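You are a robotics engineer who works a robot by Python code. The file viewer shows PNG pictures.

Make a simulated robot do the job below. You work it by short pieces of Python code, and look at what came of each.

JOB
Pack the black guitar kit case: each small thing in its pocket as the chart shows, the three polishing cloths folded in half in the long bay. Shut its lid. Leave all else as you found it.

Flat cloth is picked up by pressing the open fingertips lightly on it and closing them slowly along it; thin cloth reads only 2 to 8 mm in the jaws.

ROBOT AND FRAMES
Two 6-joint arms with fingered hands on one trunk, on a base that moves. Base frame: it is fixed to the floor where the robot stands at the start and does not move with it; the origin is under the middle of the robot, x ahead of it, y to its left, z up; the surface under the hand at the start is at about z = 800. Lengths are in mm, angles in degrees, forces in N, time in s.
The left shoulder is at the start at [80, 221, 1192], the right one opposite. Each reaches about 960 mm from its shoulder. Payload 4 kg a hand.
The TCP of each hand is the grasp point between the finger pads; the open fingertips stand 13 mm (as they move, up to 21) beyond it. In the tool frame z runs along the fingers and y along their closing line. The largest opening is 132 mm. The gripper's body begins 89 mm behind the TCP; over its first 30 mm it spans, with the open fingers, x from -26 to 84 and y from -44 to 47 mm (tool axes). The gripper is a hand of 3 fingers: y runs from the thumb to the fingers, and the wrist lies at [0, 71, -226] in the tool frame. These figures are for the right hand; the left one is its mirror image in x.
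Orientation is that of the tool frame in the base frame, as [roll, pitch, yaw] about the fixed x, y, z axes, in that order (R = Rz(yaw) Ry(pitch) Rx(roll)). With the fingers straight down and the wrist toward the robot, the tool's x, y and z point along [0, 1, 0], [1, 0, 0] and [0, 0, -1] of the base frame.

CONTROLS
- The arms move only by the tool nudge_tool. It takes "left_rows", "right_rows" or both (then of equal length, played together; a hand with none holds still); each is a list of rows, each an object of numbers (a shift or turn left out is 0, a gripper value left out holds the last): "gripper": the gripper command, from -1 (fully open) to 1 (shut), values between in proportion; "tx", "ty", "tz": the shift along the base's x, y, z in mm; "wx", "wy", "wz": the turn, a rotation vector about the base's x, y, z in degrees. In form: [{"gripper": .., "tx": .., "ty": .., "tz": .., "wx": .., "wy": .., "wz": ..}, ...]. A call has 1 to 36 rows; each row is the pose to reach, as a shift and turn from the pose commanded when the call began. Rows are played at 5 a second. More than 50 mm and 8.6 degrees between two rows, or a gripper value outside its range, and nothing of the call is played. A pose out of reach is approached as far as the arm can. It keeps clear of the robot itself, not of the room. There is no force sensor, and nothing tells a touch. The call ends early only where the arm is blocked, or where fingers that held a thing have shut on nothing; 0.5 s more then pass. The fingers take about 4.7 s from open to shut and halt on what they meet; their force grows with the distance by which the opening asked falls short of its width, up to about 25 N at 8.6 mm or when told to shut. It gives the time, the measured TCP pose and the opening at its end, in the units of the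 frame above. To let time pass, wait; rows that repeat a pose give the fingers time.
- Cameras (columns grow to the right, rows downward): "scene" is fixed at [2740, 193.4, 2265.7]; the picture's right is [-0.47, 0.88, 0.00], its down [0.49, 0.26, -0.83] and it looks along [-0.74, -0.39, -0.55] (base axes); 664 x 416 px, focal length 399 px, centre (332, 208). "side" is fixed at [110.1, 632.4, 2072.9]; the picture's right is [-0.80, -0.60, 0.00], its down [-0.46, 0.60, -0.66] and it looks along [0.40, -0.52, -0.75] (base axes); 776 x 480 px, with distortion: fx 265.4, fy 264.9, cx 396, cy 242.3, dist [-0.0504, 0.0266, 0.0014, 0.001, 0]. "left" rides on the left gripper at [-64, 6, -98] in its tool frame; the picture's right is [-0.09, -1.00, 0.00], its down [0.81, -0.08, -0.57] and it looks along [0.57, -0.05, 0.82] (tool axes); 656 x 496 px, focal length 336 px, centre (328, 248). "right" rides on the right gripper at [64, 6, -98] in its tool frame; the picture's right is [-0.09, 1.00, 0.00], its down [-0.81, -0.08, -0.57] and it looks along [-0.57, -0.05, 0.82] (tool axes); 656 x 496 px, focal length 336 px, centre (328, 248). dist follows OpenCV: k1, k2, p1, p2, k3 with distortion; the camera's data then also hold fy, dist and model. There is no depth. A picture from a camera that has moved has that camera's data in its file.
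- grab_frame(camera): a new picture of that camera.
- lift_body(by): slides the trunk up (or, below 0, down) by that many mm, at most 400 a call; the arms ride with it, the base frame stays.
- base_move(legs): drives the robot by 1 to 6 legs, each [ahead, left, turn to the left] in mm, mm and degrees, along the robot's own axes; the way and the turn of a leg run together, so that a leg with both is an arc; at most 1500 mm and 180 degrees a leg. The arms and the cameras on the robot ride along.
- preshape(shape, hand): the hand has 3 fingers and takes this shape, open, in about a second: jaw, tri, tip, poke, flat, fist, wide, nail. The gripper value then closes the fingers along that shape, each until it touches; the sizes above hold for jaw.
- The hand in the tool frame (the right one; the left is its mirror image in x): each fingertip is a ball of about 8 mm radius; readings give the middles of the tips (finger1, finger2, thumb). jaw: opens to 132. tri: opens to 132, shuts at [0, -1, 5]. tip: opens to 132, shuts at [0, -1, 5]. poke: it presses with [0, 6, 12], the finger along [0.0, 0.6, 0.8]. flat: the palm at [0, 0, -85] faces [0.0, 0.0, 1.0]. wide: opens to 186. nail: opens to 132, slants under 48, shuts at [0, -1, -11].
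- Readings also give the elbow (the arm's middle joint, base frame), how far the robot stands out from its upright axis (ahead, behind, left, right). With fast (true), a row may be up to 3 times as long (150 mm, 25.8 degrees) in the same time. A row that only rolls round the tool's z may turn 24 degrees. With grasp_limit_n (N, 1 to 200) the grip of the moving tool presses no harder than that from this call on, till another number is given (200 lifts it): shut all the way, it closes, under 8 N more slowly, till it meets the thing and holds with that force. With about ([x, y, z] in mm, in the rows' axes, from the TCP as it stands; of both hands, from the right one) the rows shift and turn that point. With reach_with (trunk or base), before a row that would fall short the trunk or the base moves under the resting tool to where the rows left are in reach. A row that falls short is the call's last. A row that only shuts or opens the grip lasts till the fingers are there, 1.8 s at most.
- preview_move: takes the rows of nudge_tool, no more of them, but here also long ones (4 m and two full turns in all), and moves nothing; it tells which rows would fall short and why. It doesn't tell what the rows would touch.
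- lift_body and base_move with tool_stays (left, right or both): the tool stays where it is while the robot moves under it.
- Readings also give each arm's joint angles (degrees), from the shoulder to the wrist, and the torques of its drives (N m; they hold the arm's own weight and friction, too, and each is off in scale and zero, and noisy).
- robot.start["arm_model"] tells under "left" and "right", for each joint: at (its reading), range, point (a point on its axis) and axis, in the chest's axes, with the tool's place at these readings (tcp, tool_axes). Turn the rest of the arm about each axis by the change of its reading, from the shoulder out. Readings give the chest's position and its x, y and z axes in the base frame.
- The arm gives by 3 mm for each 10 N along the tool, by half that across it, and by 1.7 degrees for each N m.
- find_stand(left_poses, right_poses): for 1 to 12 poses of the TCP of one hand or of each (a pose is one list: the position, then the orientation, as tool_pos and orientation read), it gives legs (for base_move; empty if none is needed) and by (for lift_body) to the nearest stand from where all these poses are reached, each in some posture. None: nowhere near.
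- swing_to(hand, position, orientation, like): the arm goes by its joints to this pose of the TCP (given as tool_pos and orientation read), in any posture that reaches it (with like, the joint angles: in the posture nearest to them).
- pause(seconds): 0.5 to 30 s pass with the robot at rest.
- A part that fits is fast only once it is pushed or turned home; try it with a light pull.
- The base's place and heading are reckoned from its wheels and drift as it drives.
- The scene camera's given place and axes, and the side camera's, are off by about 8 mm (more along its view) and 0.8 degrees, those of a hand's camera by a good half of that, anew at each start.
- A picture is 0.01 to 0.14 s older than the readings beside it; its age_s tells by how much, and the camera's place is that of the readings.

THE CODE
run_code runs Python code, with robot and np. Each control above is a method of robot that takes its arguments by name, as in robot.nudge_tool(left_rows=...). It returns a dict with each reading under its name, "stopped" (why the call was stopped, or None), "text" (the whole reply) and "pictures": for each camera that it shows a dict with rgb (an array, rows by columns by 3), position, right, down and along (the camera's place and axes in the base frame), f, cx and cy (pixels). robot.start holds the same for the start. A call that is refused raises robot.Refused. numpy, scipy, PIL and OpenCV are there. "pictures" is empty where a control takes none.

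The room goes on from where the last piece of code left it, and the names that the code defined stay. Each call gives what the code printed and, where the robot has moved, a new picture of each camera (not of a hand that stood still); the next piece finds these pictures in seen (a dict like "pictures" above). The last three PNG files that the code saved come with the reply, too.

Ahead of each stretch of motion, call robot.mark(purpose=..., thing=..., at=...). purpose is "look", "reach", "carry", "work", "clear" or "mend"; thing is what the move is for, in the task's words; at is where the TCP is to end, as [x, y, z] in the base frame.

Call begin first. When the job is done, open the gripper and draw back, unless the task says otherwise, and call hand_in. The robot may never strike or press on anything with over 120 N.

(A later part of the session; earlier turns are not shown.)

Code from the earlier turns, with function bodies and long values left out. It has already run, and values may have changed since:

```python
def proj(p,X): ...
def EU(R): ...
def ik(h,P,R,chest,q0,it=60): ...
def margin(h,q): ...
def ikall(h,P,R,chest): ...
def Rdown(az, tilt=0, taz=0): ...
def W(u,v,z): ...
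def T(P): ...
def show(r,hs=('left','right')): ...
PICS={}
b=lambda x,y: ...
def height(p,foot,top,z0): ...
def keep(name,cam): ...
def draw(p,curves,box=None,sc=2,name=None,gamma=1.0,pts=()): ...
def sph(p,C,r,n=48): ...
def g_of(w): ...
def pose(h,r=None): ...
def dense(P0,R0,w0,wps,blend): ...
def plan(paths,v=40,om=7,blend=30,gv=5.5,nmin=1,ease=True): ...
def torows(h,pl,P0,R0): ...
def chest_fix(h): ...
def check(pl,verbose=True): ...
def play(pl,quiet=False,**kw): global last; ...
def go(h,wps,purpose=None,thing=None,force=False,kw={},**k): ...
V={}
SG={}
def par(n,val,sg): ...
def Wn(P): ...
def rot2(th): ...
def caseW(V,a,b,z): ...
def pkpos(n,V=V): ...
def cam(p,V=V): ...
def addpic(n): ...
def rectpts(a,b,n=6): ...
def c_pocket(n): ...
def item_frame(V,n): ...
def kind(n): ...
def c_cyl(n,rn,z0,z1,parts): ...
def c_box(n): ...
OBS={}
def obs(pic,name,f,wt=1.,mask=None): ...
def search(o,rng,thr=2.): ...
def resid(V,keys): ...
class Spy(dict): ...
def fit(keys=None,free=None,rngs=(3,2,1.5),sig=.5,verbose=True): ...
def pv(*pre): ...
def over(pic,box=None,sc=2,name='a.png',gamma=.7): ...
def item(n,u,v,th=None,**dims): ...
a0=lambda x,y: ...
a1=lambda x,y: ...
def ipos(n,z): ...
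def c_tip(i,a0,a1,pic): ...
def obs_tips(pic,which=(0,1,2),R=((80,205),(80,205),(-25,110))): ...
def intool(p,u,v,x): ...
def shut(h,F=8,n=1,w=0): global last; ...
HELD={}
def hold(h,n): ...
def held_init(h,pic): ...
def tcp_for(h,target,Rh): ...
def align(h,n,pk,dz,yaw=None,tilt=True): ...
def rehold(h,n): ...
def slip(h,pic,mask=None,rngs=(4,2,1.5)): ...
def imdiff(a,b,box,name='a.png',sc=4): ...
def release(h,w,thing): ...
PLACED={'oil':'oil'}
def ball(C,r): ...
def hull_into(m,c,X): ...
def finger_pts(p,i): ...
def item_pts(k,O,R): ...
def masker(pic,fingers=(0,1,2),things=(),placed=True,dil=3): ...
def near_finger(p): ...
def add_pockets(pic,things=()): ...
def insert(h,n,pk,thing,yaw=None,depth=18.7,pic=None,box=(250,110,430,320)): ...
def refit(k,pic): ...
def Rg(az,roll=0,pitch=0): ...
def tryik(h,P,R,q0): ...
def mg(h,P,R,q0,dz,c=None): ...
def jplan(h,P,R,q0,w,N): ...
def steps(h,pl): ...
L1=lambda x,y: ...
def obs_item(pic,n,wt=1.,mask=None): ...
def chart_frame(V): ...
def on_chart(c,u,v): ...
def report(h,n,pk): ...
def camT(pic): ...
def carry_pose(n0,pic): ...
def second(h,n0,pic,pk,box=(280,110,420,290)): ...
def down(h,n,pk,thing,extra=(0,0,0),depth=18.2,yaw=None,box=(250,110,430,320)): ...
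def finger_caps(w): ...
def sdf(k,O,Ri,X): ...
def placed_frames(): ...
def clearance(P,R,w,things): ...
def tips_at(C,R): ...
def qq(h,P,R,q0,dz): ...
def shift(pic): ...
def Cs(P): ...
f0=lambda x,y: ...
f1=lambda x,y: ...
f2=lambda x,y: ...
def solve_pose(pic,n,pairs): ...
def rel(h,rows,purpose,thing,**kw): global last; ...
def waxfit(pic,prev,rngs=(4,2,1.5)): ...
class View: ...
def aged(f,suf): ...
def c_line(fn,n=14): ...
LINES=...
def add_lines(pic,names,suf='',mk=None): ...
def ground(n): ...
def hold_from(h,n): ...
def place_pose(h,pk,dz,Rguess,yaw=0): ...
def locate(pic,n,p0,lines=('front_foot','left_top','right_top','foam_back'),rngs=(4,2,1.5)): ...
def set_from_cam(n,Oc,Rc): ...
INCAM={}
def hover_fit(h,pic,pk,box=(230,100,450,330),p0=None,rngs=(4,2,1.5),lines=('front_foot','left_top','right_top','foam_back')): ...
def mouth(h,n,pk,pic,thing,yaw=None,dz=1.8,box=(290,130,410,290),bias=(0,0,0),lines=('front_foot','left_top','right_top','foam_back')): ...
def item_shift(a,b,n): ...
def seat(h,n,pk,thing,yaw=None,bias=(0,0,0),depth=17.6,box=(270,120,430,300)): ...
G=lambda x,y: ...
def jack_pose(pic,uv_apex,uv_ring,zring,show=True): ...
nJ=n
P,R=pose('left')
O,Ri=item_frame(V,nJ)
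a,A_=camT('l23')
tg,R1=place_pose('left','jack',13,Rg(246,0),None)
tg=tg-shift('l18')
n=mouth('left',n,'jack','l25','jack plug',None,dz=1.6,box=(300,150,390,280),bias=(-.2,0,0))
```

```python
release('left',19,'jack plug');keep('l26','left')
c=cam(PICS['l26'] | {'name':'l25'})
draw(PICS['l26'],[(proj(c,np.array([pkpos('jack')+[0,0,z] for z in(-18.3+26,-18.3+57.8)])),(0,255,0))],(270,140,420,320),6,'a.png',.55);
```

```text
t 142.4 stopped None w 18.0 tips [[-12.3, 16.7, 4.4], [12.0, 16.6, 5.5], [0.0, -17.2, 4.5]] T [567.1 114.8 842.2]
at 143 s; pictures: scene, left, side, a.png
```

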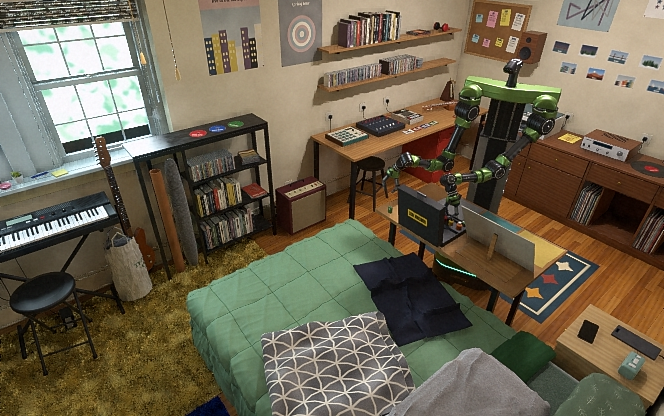

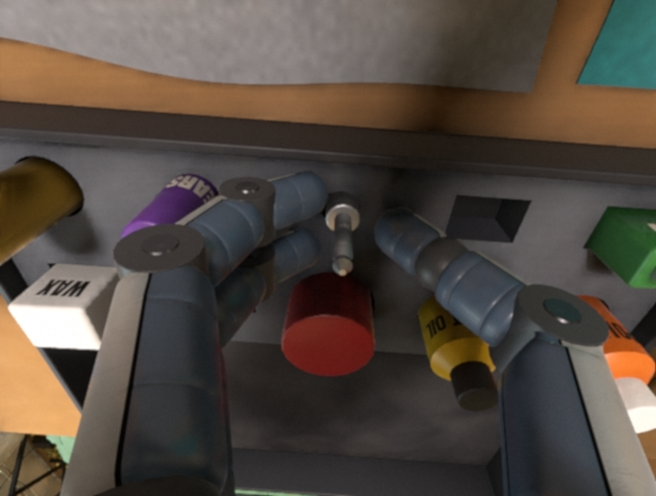

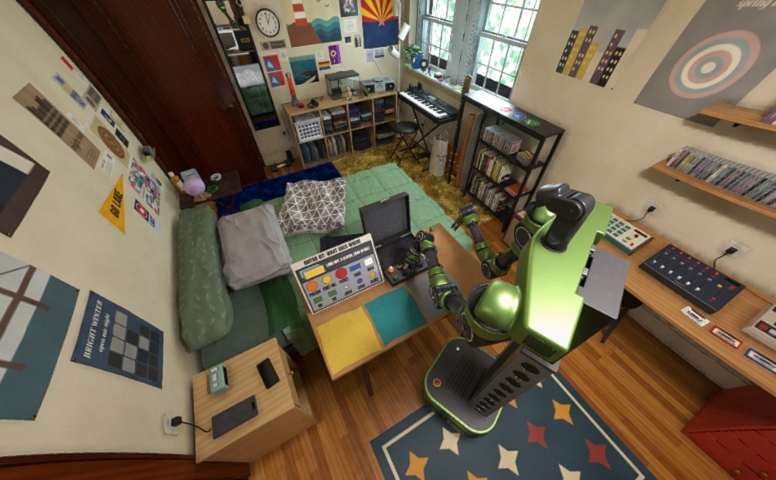

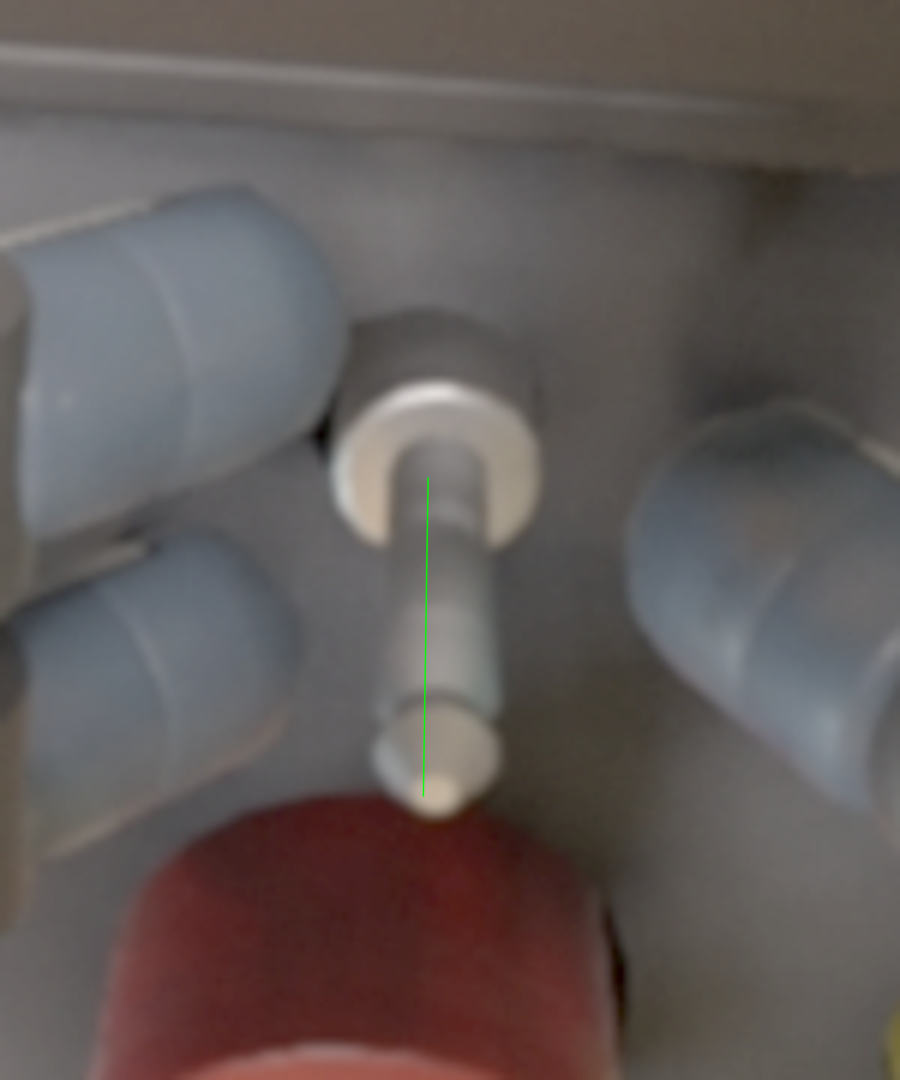

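```python
PLACED['jack']='jack';V['jack_h']=57.8
P,R=pose('left');robot.mark(purpose='clear',thing='jack plug',at=(P+[0,0,125]).round(1).tolist())
last=robot.lift_body(by=125);show(last)
RB=Rg(V['9V_th']+66,-12);Ph=tips_at(ipos('9V',874),RB)
for z in(0,-36): print(qq('right',Ph+[0,0,z],RB,last['right_joint angles'],0))
R1=Rg(67.4,-12)
for z in(22,55,80): print(qq('right',pkpos('9Vb')+[0,0,z],R1,[-20,25,0,70,-35,-90,-60],0))
plr=plan({'right':[(Ph+W(-10,-10,40),RB,36),(Ph,RB,36)]},nmin=12)['right']
pll=plan({'left':[(W(400,430,960),Rg(205),60)]},nmin=len(plr))['left'];print(len(plr),len(pll))
assert check({'right':plr,'left':pll})
robot.mark(purpose='reach',thing='9V battery',at=plr[-1][0].round(1).tolist())
play({'right':plr,'left':pll})
p=keep('r14','right');addpic('r14')
for k in'xyz': SG['r14_p'+k]=(0,1.5 if k!='z' else .5)
obs_item('r14','9V',mask=masker('r14'))
fit([('r14','9V')],free=lambda x:x.startswith('r14'),rngs=(5,3,2,1.5));pv('r14')
over('r14',(250,100,430,280),5,'a.png',.8)
```

```text
t 145.2 stopped: None
left [ 564.8 -126.   966.7] [177.5   0.2 -24.3] w 18.2 q [ -42.1   36.6    0.    58.7  -37.2 -104.6  -78.7]
right [ 521.8 -551.5 1009. ] [-179.9   18.3  175. ] w 40.0 q [  34.9   11.3    0.   102.4  -26.3  -78.3 -115.9]
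chest [20.8, -2.6, 1487.5]
[18, 33, 50, -42, -74, -77]
[18, 36, 37, -44, -67, -71]
[-26, 25, 56, -35, -105, -39]
[-26, 24, 64, -36, -110, -42]
[-26, 23, 69, -37, -114, -45]
12 12
right 12 rows; margin 34 err 0.0 elbow z 1125 q [ 18.4  32.6   0.   49.7 -41.7 -74.  -77.1]
left 12 rows; margin 11 err 0.0 elbow z 1112 q [  -2.9    1.1    0.   108.4  -18.3  -73.  -152.4]
t 148.8 stopped: None
  right T [ 796.2 -173.8  878.7] miss [-0.9  1.1  0.2] [-0.   0.3  0.1] w 35.0 q [ 18.  33.   0.  50. -42. -74. -77.]
  left T [399.7 431.1 960.1] miss [0.2 1.2 0.1] [ 0.3 -0.1  0.2] w 59.5 q [  -3.    1.    0.  108.  -19.  -73. -152.]
r14_px 0.23(0.29)  r14_wx -0.00(0.07)  r14_py 0.76(0.20)  r14_wy -0.02(0.07)  r14_pz 0.56(0.31)  r14_wz 0.00(0.07)
at 149 s; pictures: scene, right, left, side, a.png
```

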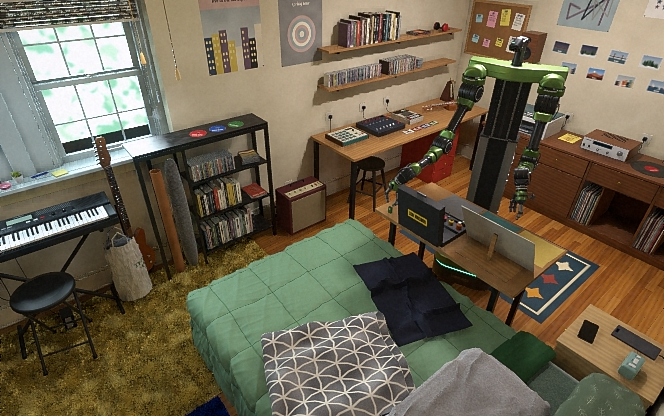

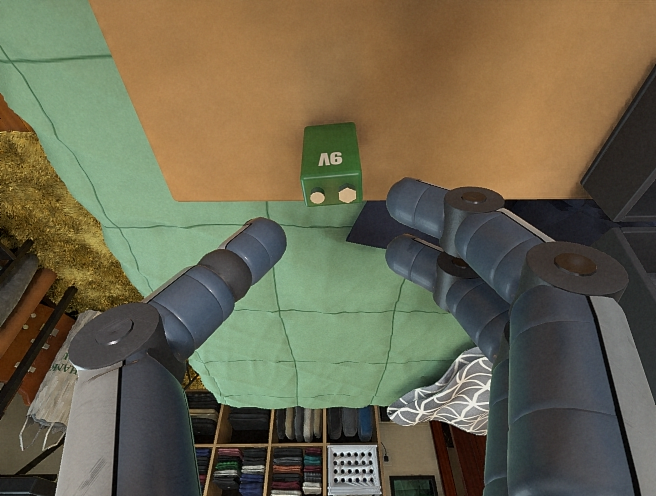

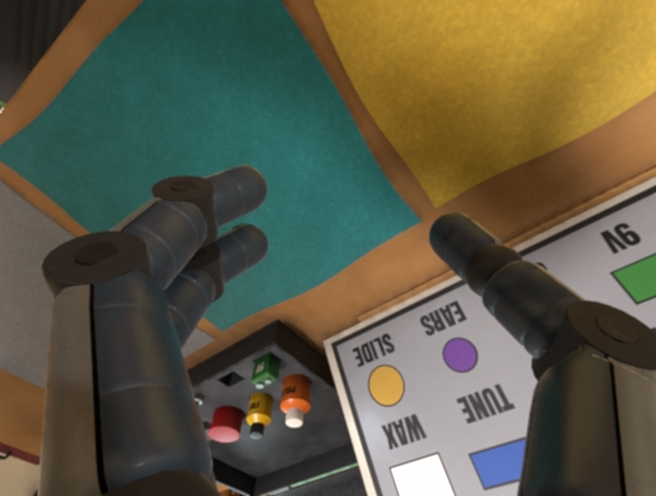

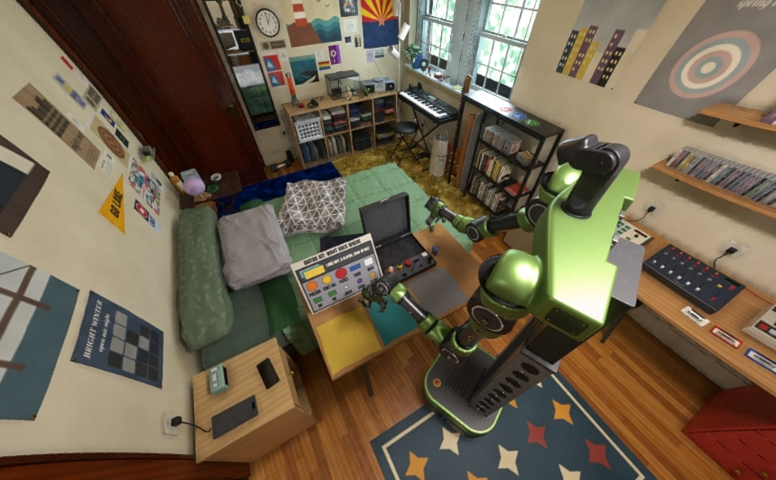

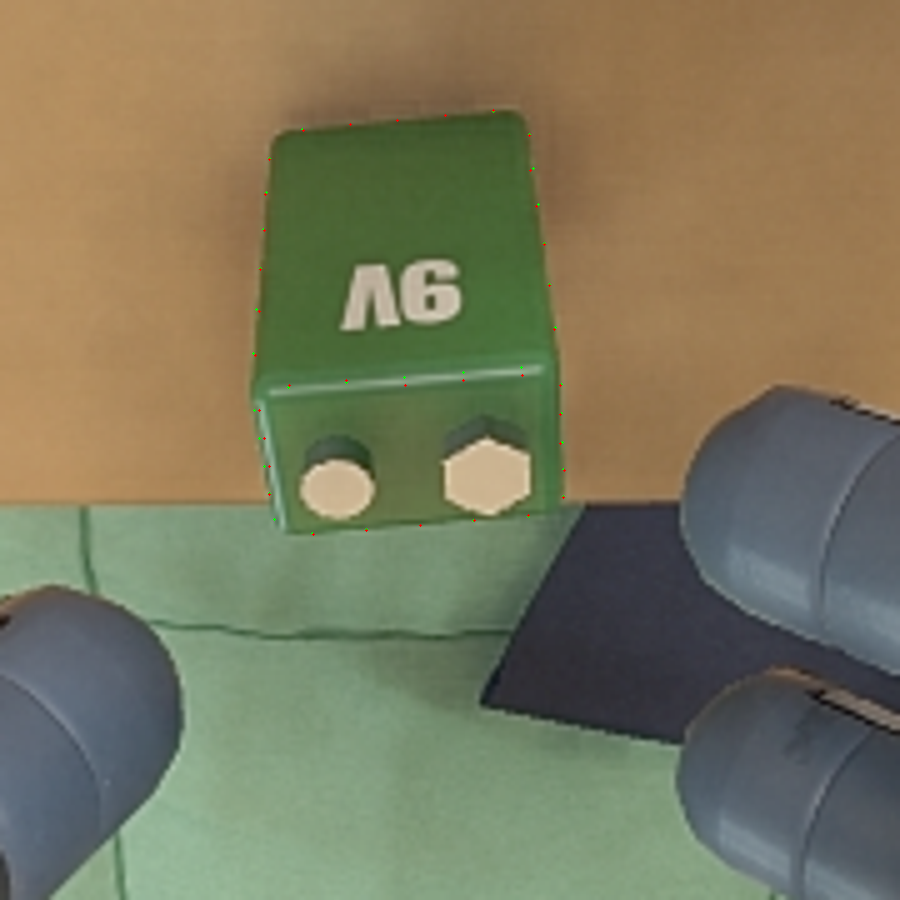

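```python
RB=Rg(V['9V_th']+66,-12)
go('right',[(tips_at(ipos('9V',V['zt']+36),RB)-1.7*RB[:,1]-shift('r14'),RB,33)],'reach','9V battery',v=12)
shut('right',7);hold('right','9V');keep('r15','right');addpic('r15')
for k in'xyz': par('r15_p'+k,V['r14_p'+k],.1)
HELD['right']['O']-=pose('right')[1].T@shift('r14')*0
n=held_init('right','r15');SG[n+'_dz']=(V[n+'_dz'],2)
obs_item('r15',n,mask=masker('r15',fingers=(0,),placed=False,dil=1))
fit([('r15',n)],free=lambda x:'@r15' in x,rngs=(7,5,3,1.5));pv(n)
over('r15',(260,120,420,300),5,'a.png',.7)
```

```text
right 6 rows; margin 35 err 0.0 elbow z 1189 q [ 18.7  36.3   0.   36.8 -43.7 -67.  -70.8]
t 150.4 stopped: None
  right T [ 799.  -177.3  841.9] miss [ 1.  -0.8 -0.5] [0.1 0.4 0. ] w 32.0 q [ 19.  37.   0.  35. -44. -67. -70.]
t 152.5 stopped None w 22.0 tips [[11.4, 18.8, 5.0], [-12.0, 19.2, 5.1], [0.2, -20.0, 3.8]] T [ 798.  -176.8  842.8]
9V@r15_u 800.03(0.25)  9V@r15_v -176.50(0.16)  9V@r15_dz 0.35(0.34)  9V@r15_ax -0.53(0.24)  9V@r15_ay -0.16(0.28)  9V@r15_th 10.19(0.66)
at 153 s; pictures: scene, right, side, a.png
```

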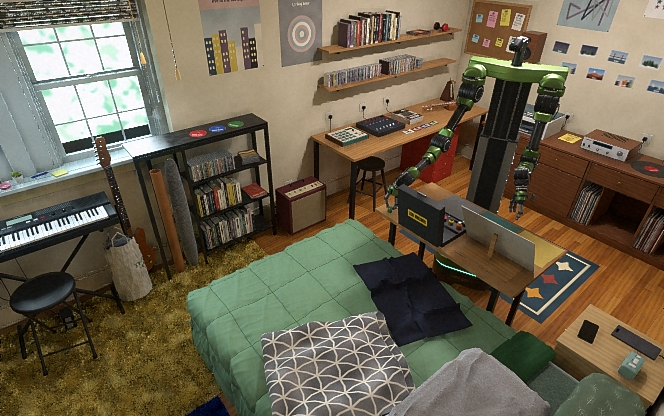

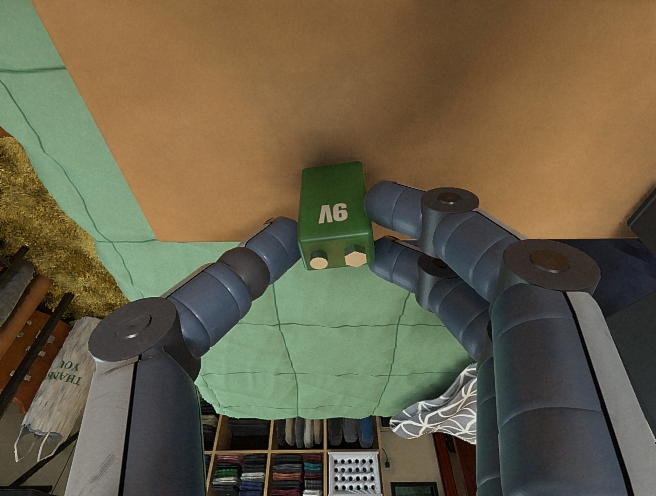

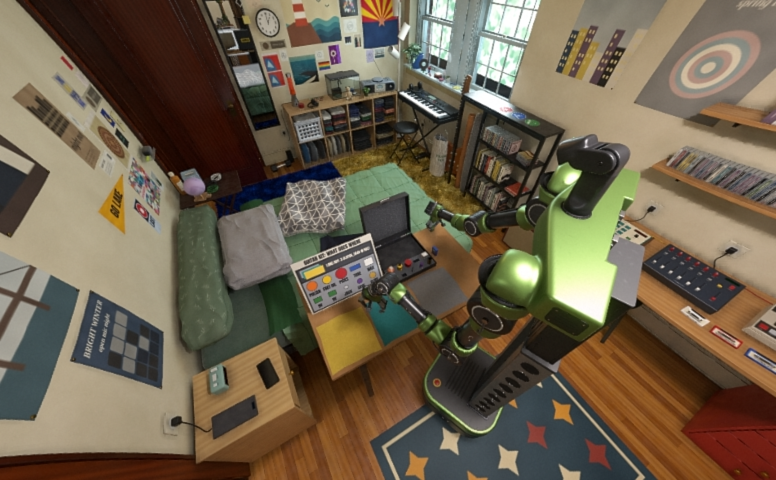

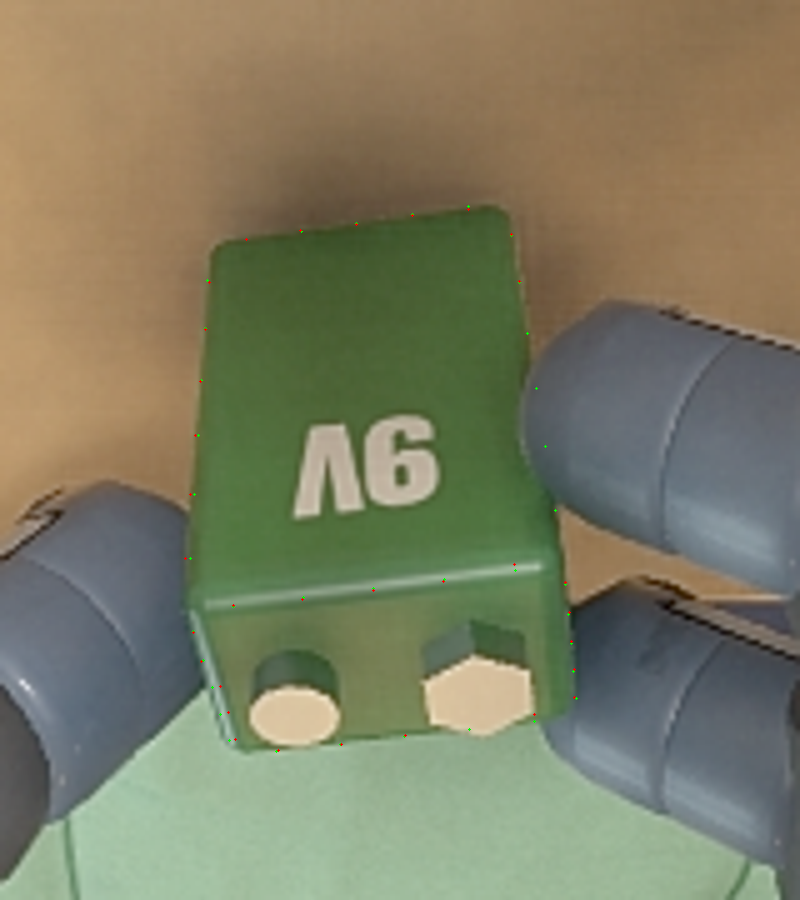

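```python
nB=n;ground(nB);hold_from('right',nB)
tg,R1=place_pose('right','9Vb',13,Rg(67.4,-12));tg=tg+W(-1.5,-.8,0);print(EU(R1),clearance(tg-[0,0,31],R1,32,placed_frames()))
P,R=pose('right')
wps=[(P+W(-10,0,80),Rg(76,-12)),(W(600,-50,932),Rg(88,-12)),(W(505,90,925),Rg(80,-12)),(tg+W(-30,-5,14),R1),(tg,R1)]
pl=plan({'right':wps},blend=30,v=36);check(pl)
print(robot.preview_move(right_rows=torows('right',pl['right'],P,R))['text'][:300])
```

```text
slid along the ray by [ 0.1  0.  -0.2]
[179.5  11.4 153.5] {'oil': [46.7, 24.6, 39.2], 'polish': [44.6, 24.0, 74.9], '9Va': [4.5, 6.6, 61.0], 'jack': [67.8, 66.5, 7.0]}
right 19 rows; margin 0 err 8.8 elbow z 1112 q [ -25.9   24.4    0.    63.3  -33.7 -111.7  -39.2]
every row is in reach
right fingertips at the last pose, as now bent (base frame): [[580.0, -50.0, 874.0], [601.0, -61.0, 879.0], [573.0, -91.0, 877.0]]
at 153 s; pictures: scene, side
```

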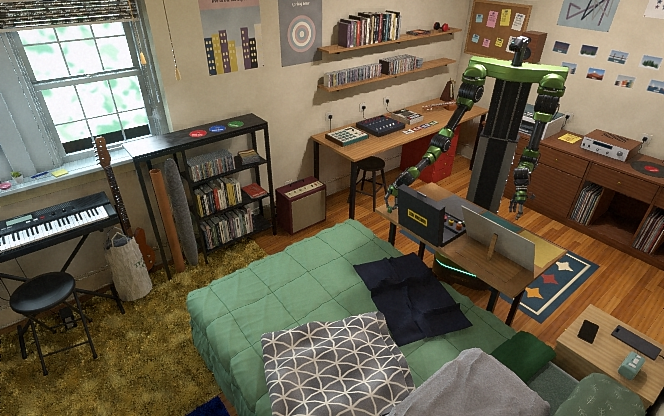

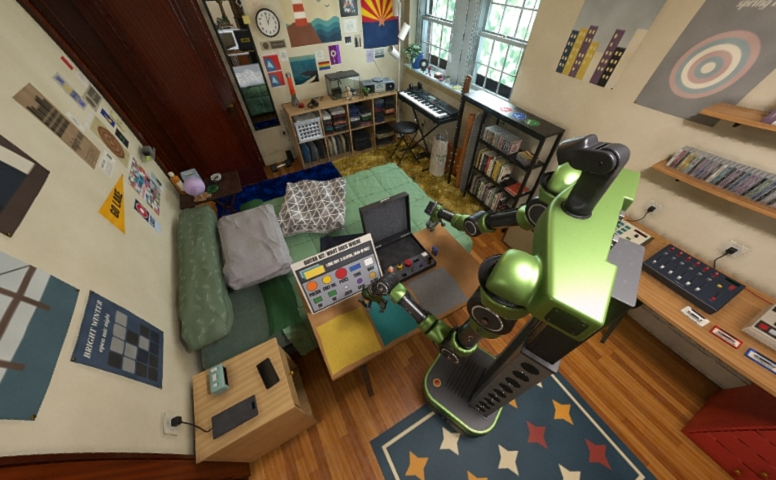

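```python
wps=[(P+W(-10,0,80),Rg(80,-12)),(W(600,-50,932),Rg(96,-12)),(W(515,90,920),Rg(90,-12)),(tg+W(-26,-4,12),Rg(70,-12)),(tg,R1)]
go('right',wps,'carry','9V battery',blend=28,v=36)
keep('r16','right')
for k in'xyz': V['l16_p'+k]=0
n=hover_fit('right','r16','9Vb',(150,80,540,320),None,rngs=(4,2,1.5))
```

```text
right 19 rows; margin 2 err 0.0 elbow z 1111 q [ -25.9   24.4    0.    63.3  -33.7 -111.7  -39.2]
t 157.0 stopped: None
  right T [559.1 171.  882. ] miss [-1.   1.2  1.3] [-0.3 -0.7 -0.2] w 21.8 q [ -26.   24.    0.   64.  -34. -112.  -39.]
in-hand change [ 0.9 -0.  -1.5] sd [0.23, 0.19, 0.31, 0.26, 0.24, 0.56]
foot-pocket [-3.9  2.  14.3] axis(T) [-1.1 -0.  57.3] yaw -0.8 pic shift [-0.2  2.  -0.2]
pic sd [0.43, 0.87, 0.57]
at 157 s; pictures: scene, right, side, a.png
```

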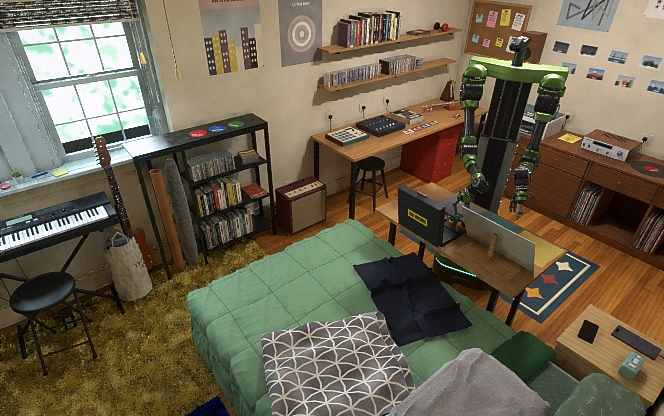

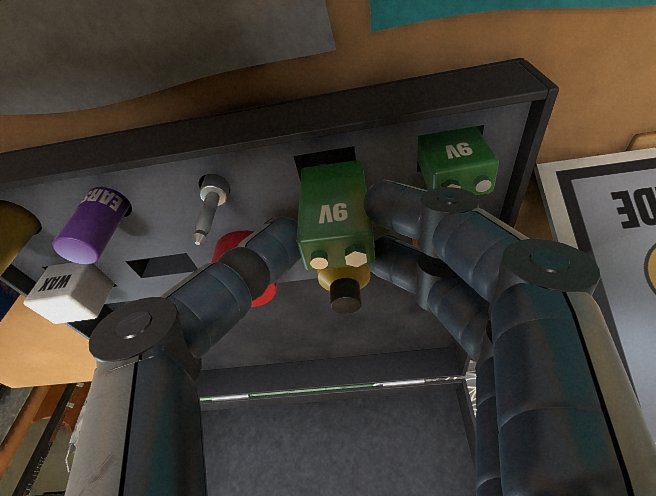

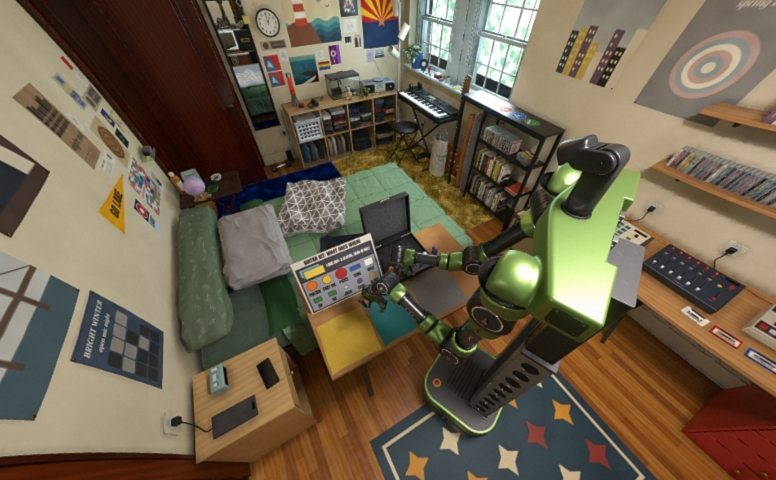

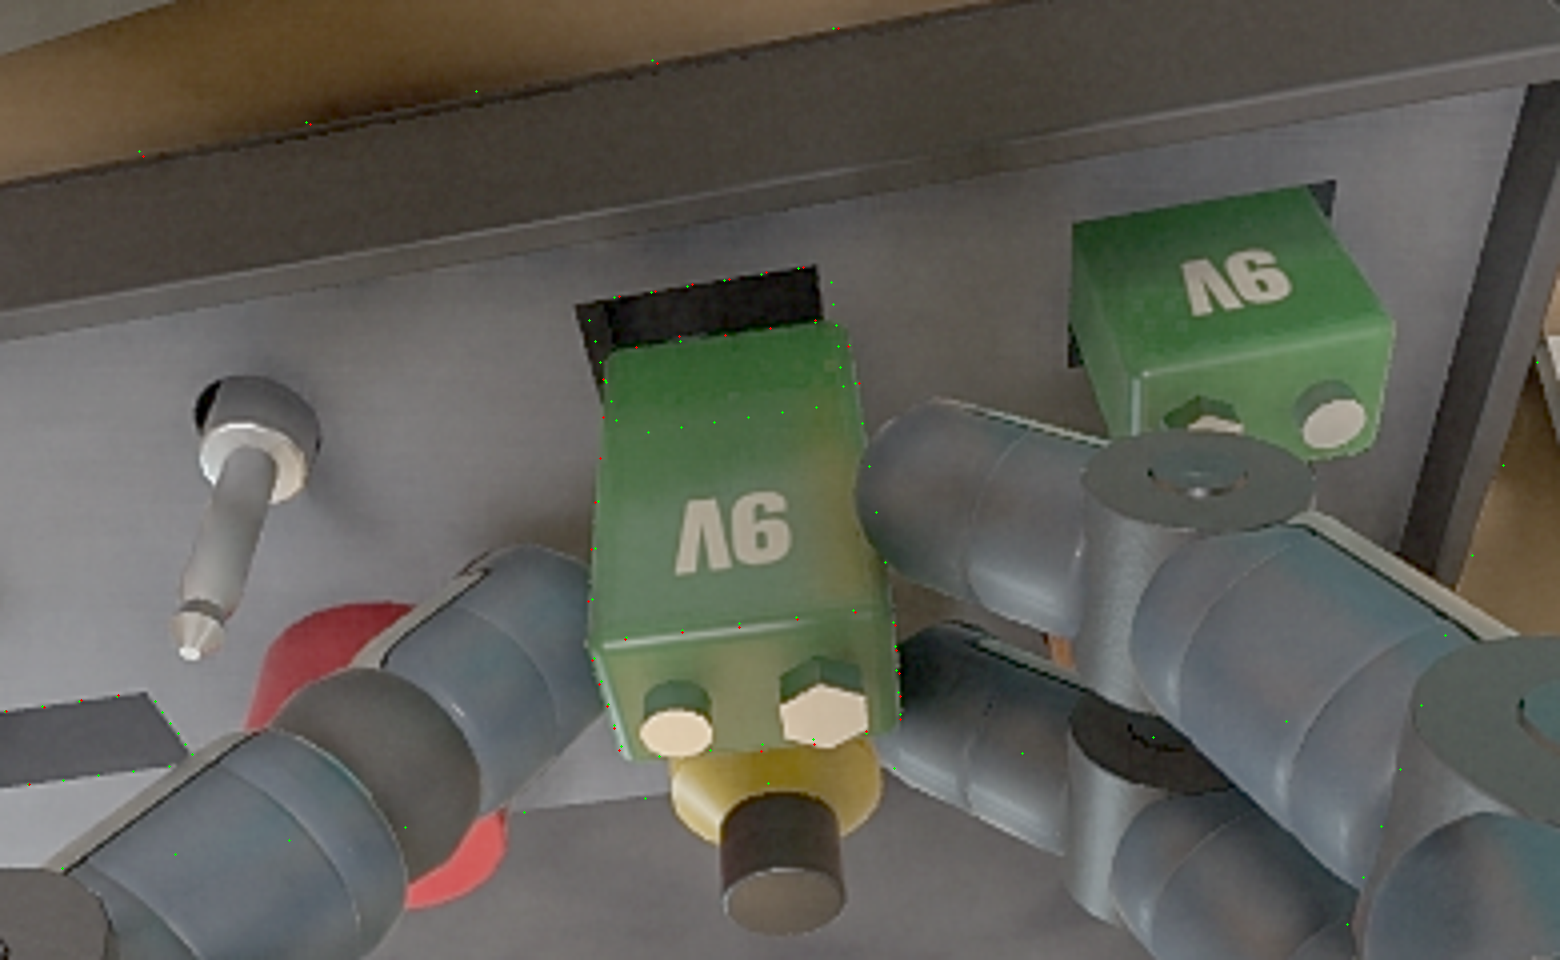

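```python
V['r16_px']+=1.0;V['r16_py']+=1.8
ks=[k for k in OBS if k[0]=='r16' and k[1][:3] in('pk_','ln_')]
for k in'xy': SG['r16_p'+k]=(V['r16_p'+k],3)
obs('r16','pk_9Vb',c_pocket('9Vb'),mask=lambda a:(a[:,1]<160)|((a[:,0]<300)&(a[:,1]<174)))
fit(ks,free=lambda x:x.startswith('r16_'),rngs=(5,3,2,1.5),verbose=2);pv('r16_')
set_from_cam(n,*INCAM['right']);report('right',n,'9Vb');over('r16',(110,50,570,320),3.4,'a.png',.55)
```

```text
('r16', 'pk_tuner') 14 med 0.15
('r16', 'pk_9Vb') 11 med 0.16
('r16', 'ln_front_foot') 11 med 0.69
('r16', 'ln_left_top') 4 med 0.71
('r16', 'ln_right_top') 1 med 0.96
('r16', 'ln_foam_back') 0 
r16_px 0.46(0.39)  r16_wx -0.12(0.08)  r16_py 4.25(0.28)  r16_wy 0.06(0.14)  r16_pz -0.03(0.33)  r16_wz -0.21(0.08)
foot-pocket [-4.2  3.3 14.6] axis(T) [-1.1  0.2 57.3] yaw -1.2 pic shift [ 0.5  4.3 -0. ]
at 157 s; pictures: a.png
```

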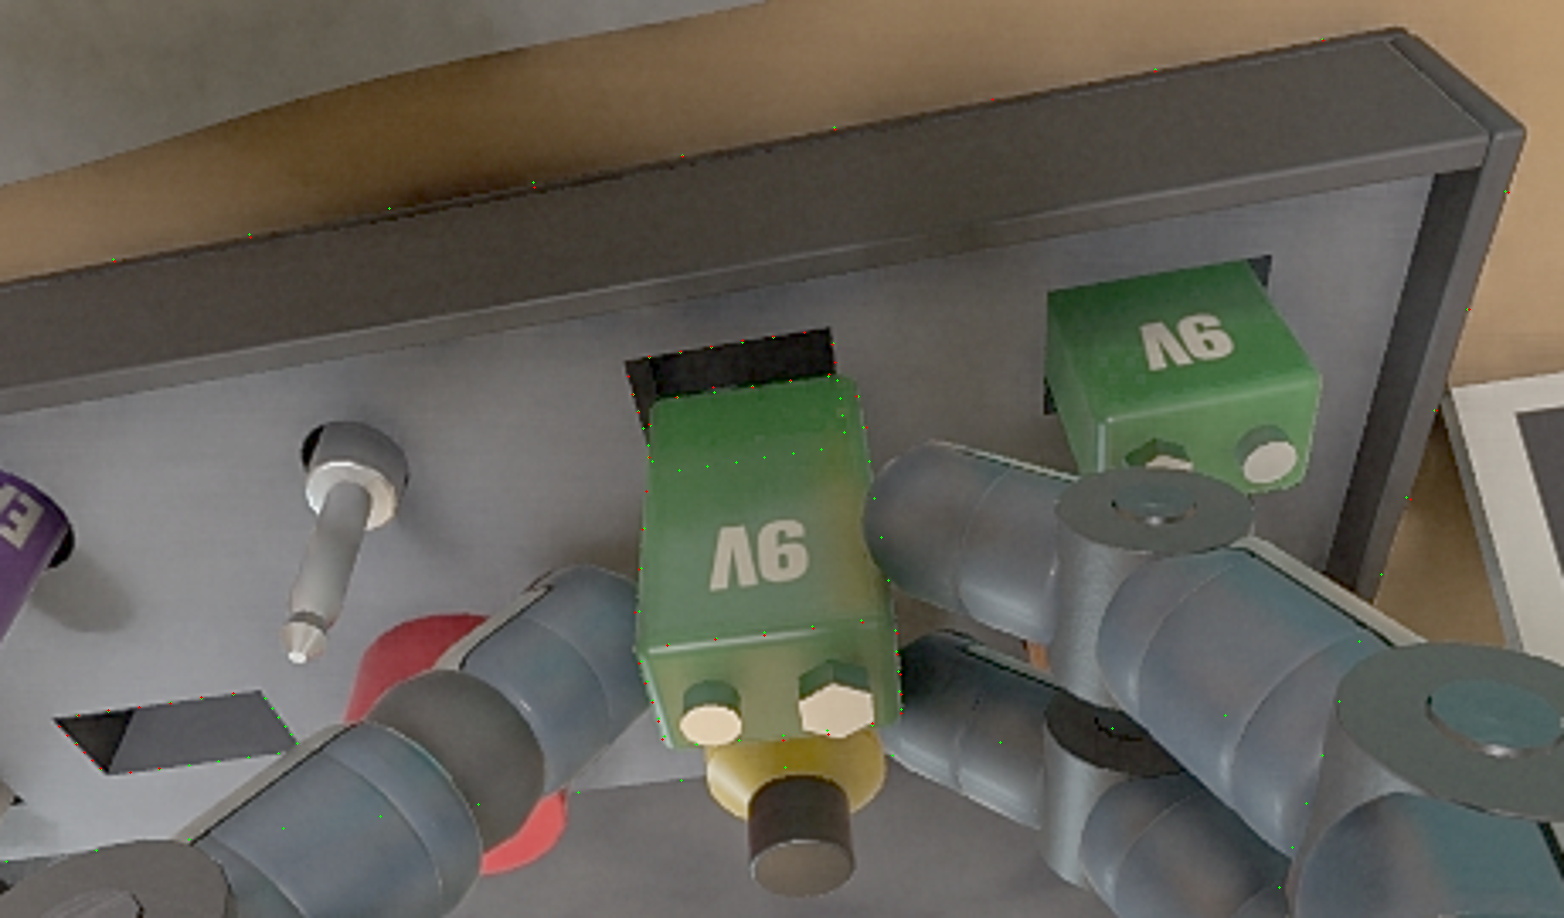

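```python
_locate=locate
def locate(pic,n,p0,lines=('front_foot','left_top','right_top','foam_back'),rngs=(4,2,1.5),pk=None):
    for k in'xyz': par(pic+'_p'+k,V[p0+'_p'+k] if p0 else 0,1.5 if k!='z' else .6);par(pic+'_w'+k,V[p0+'_w'+k] if p0 else 0,.12 if k!='z' else .3)
    add_pockets(pic,[n]);mk=masker(pic,things=[n]);c=cam(PICS[pic])
    add_lines(pic,[l for l in lines if ((c_line(LINES[l])(V,c)[0]-c['position'])@c['along']).min()>25],mk=mk)
    fit([k for k in OBS if k[0]==pic and k[1][:3] in('pk_','ln_')],free=lambda x:x.startswith(pic+'_'),rngs=(5,)+tuple(rngs),verbose=1)
n=mouth('right',n,'9Vb','r17','9V battery',0,dz=2,box=(280,130,400,280),bias=(-.2,0,0))
```

```text
right 4 rows; margin 4 err 0.0 elbow z 1157 q [ -25.1   24.5    0.    61.2  -33.4 -109.3  -39.7]
t 158.7 stopped: None
  right T [565.  166.8 868.6] miss [ 0.6 -1.1 -0.8] [-0.1  0.1 -0.4] w 21.8 q [ -25.   25.    0.   61.  -33. -109.  -40.]
foot-pocket [ 0.6 -0.8  0.7] axis(T) [ 0.1  0.2 57.3] yaw -0.4 pic shift [ 0.6  4.7 -0.2]
at 159 s; pictures: scene, right, side, a.png
```

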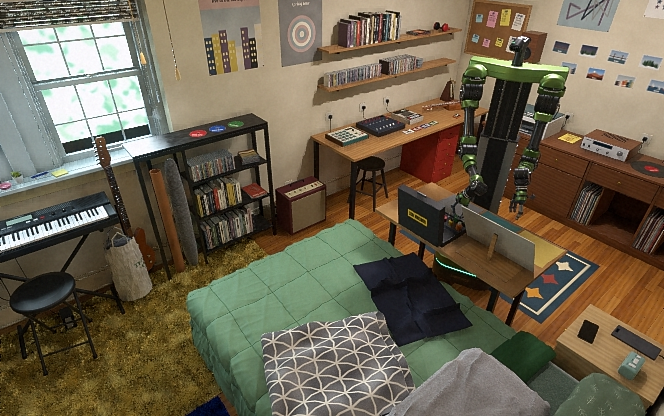

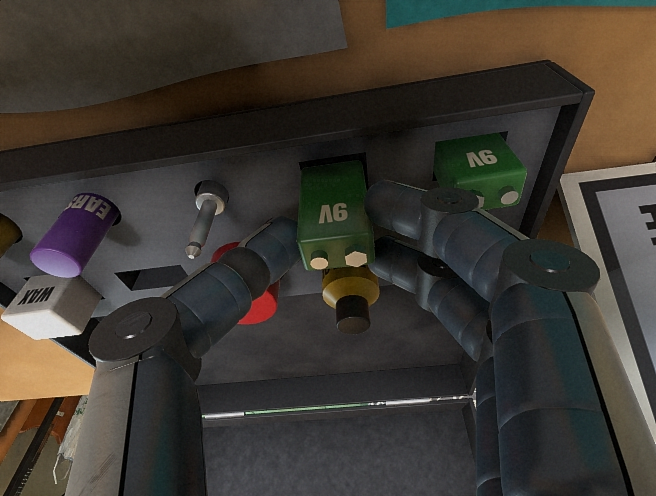

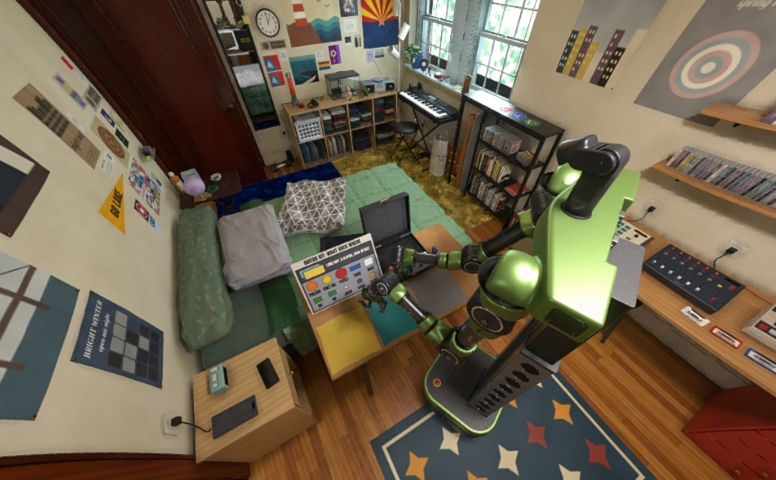

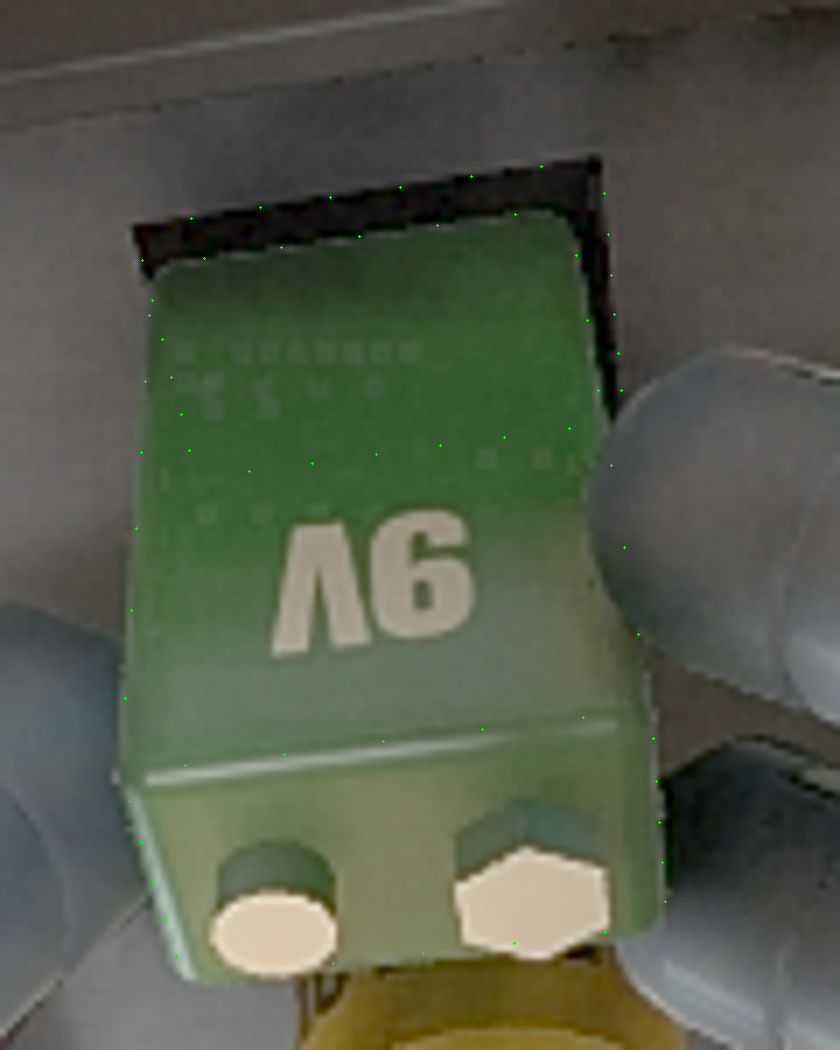

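```python
ok=seat('right',n,'9Vb','9V battery',bias=(-.3,0,0),depth=17.3)
```

```text
t 159.8 stopped: None
  right T [564.1 167.5 864. ] miss [-0.  -0.1  0.1] [-0.1  0.  -0. ] w 21.8 q [ -25.   25.    0.   60.  -33. -109.  -39.]
in-hand picture shift [0 0] 0.93 short by 0.1
t 161.0 None moved [ -0.3  -0.1 -14. ] T [563.9 167.4 850. ] w 21.8
in-hand picture shift (array([0, 0]), 0.9491779804229736)
at 161 s; pictures: scene, right, side, a.png
```

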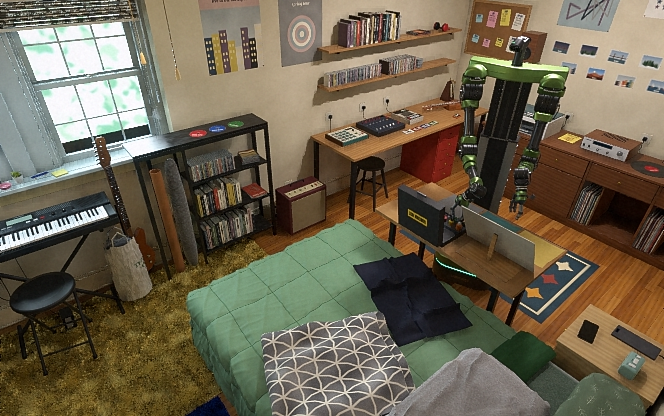

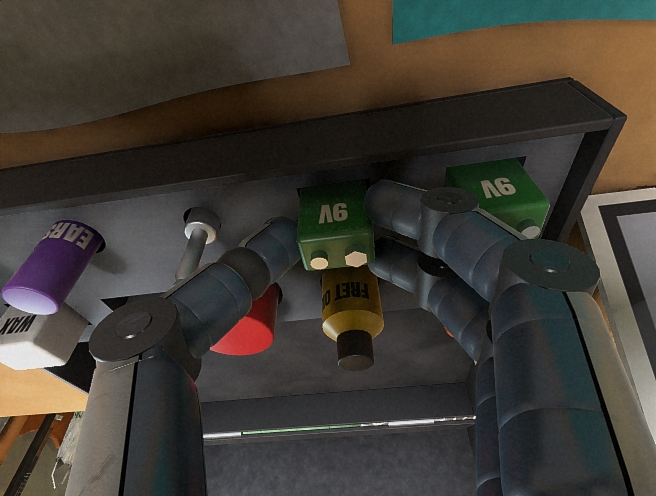

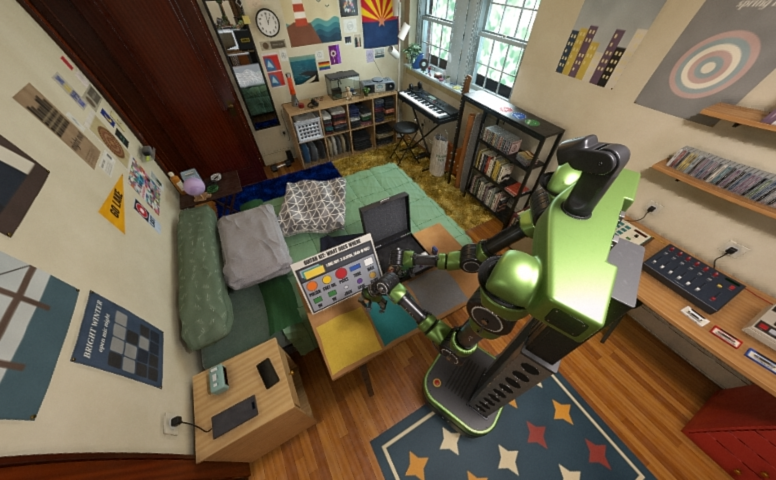

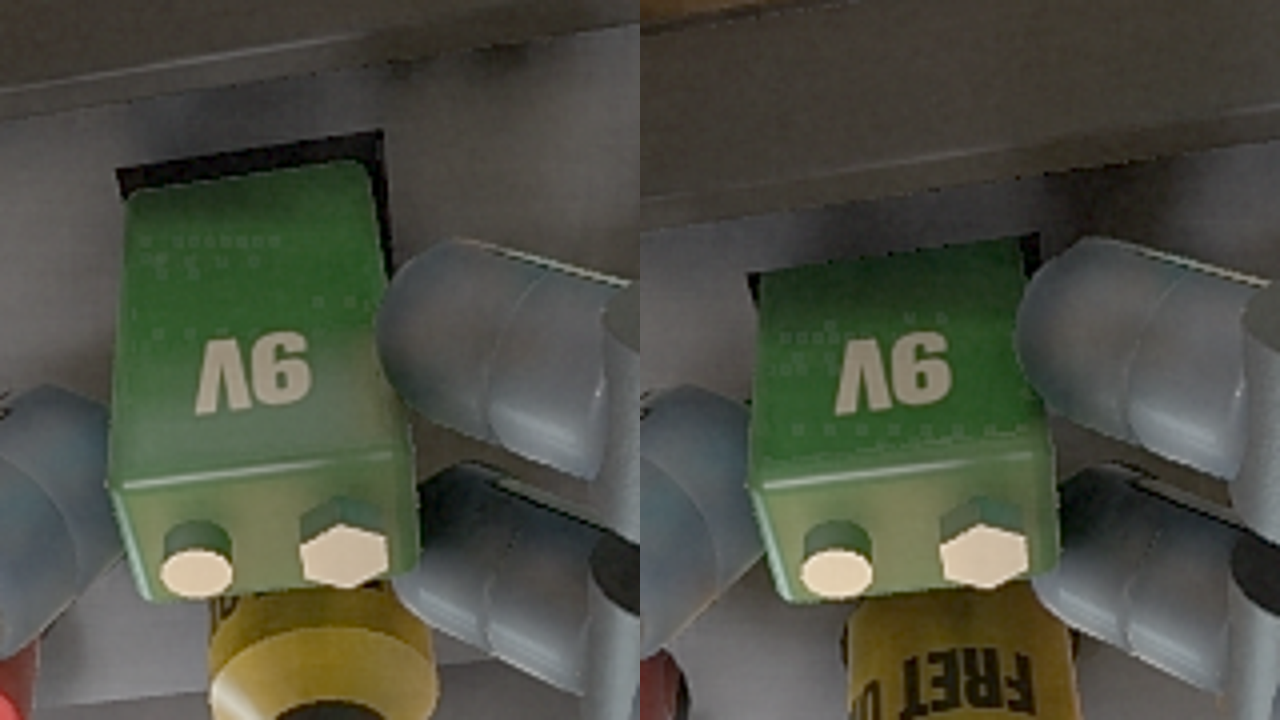

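```python
release('right',29.5,'9V battery');PLACED['9Vb']='9V'
P,R=pose('right');RT=Rg(V['tuner_th']+66,-4);Ph=tips_at(ipos('tuner',884),RT)
go('right',[(P+[0,0,36],R,29.5),(W(572,120,912),Rg(84,-8),29),(Ph+[0,0,25],RT,28),(Ph,RT,28)],'reach','tuner',blend=22,v=34)
p=keep('r18','right');addpic('r18')
for k in'xyz': SG['r18_p'+k]=(0,1.5 if k!='z' else .5)
obs_item('r18','tuner',mask=masker('r18'))
fit([('r18','tuner')],free=lambda x:x.startswith('r18'),rngs=(5,3,2,1.5));pv('r18')
over('r18',(250,80,430,280),5,'a.png',.8)
```

```text
t 162.1 stopped None w 26.5 tips [[12.6, 21.6, 6.3], [-12.0, 21.9, 6.1], [0.3, -22.4, 4.7]] T [564.  167.6 850.5]
right 13 rows; margin 3 err 0.0 elbow z 1124 q [  4.6  11.1   0.   84.2 -40.1 -99.5 -79.5]
t 165.3 stopped: None
  right T [626.8 -80.9 888.1] miss [-0.  -0.6 -0.5] [ 0.2 -0.1  0.3] w 26.5 q [  5.  11.   0.  84. -40. -99. -80.]
r18_px 0.70(0.27)  r18_wx -0.01(0.07)  r18_py -0.32(0.20)  r18_wy -0.02(0.07)  r18_pz -0.05(0.31)  r18_wz 0.00(0.07)
at 165 s; pictures: scene, right, side, a.png
```

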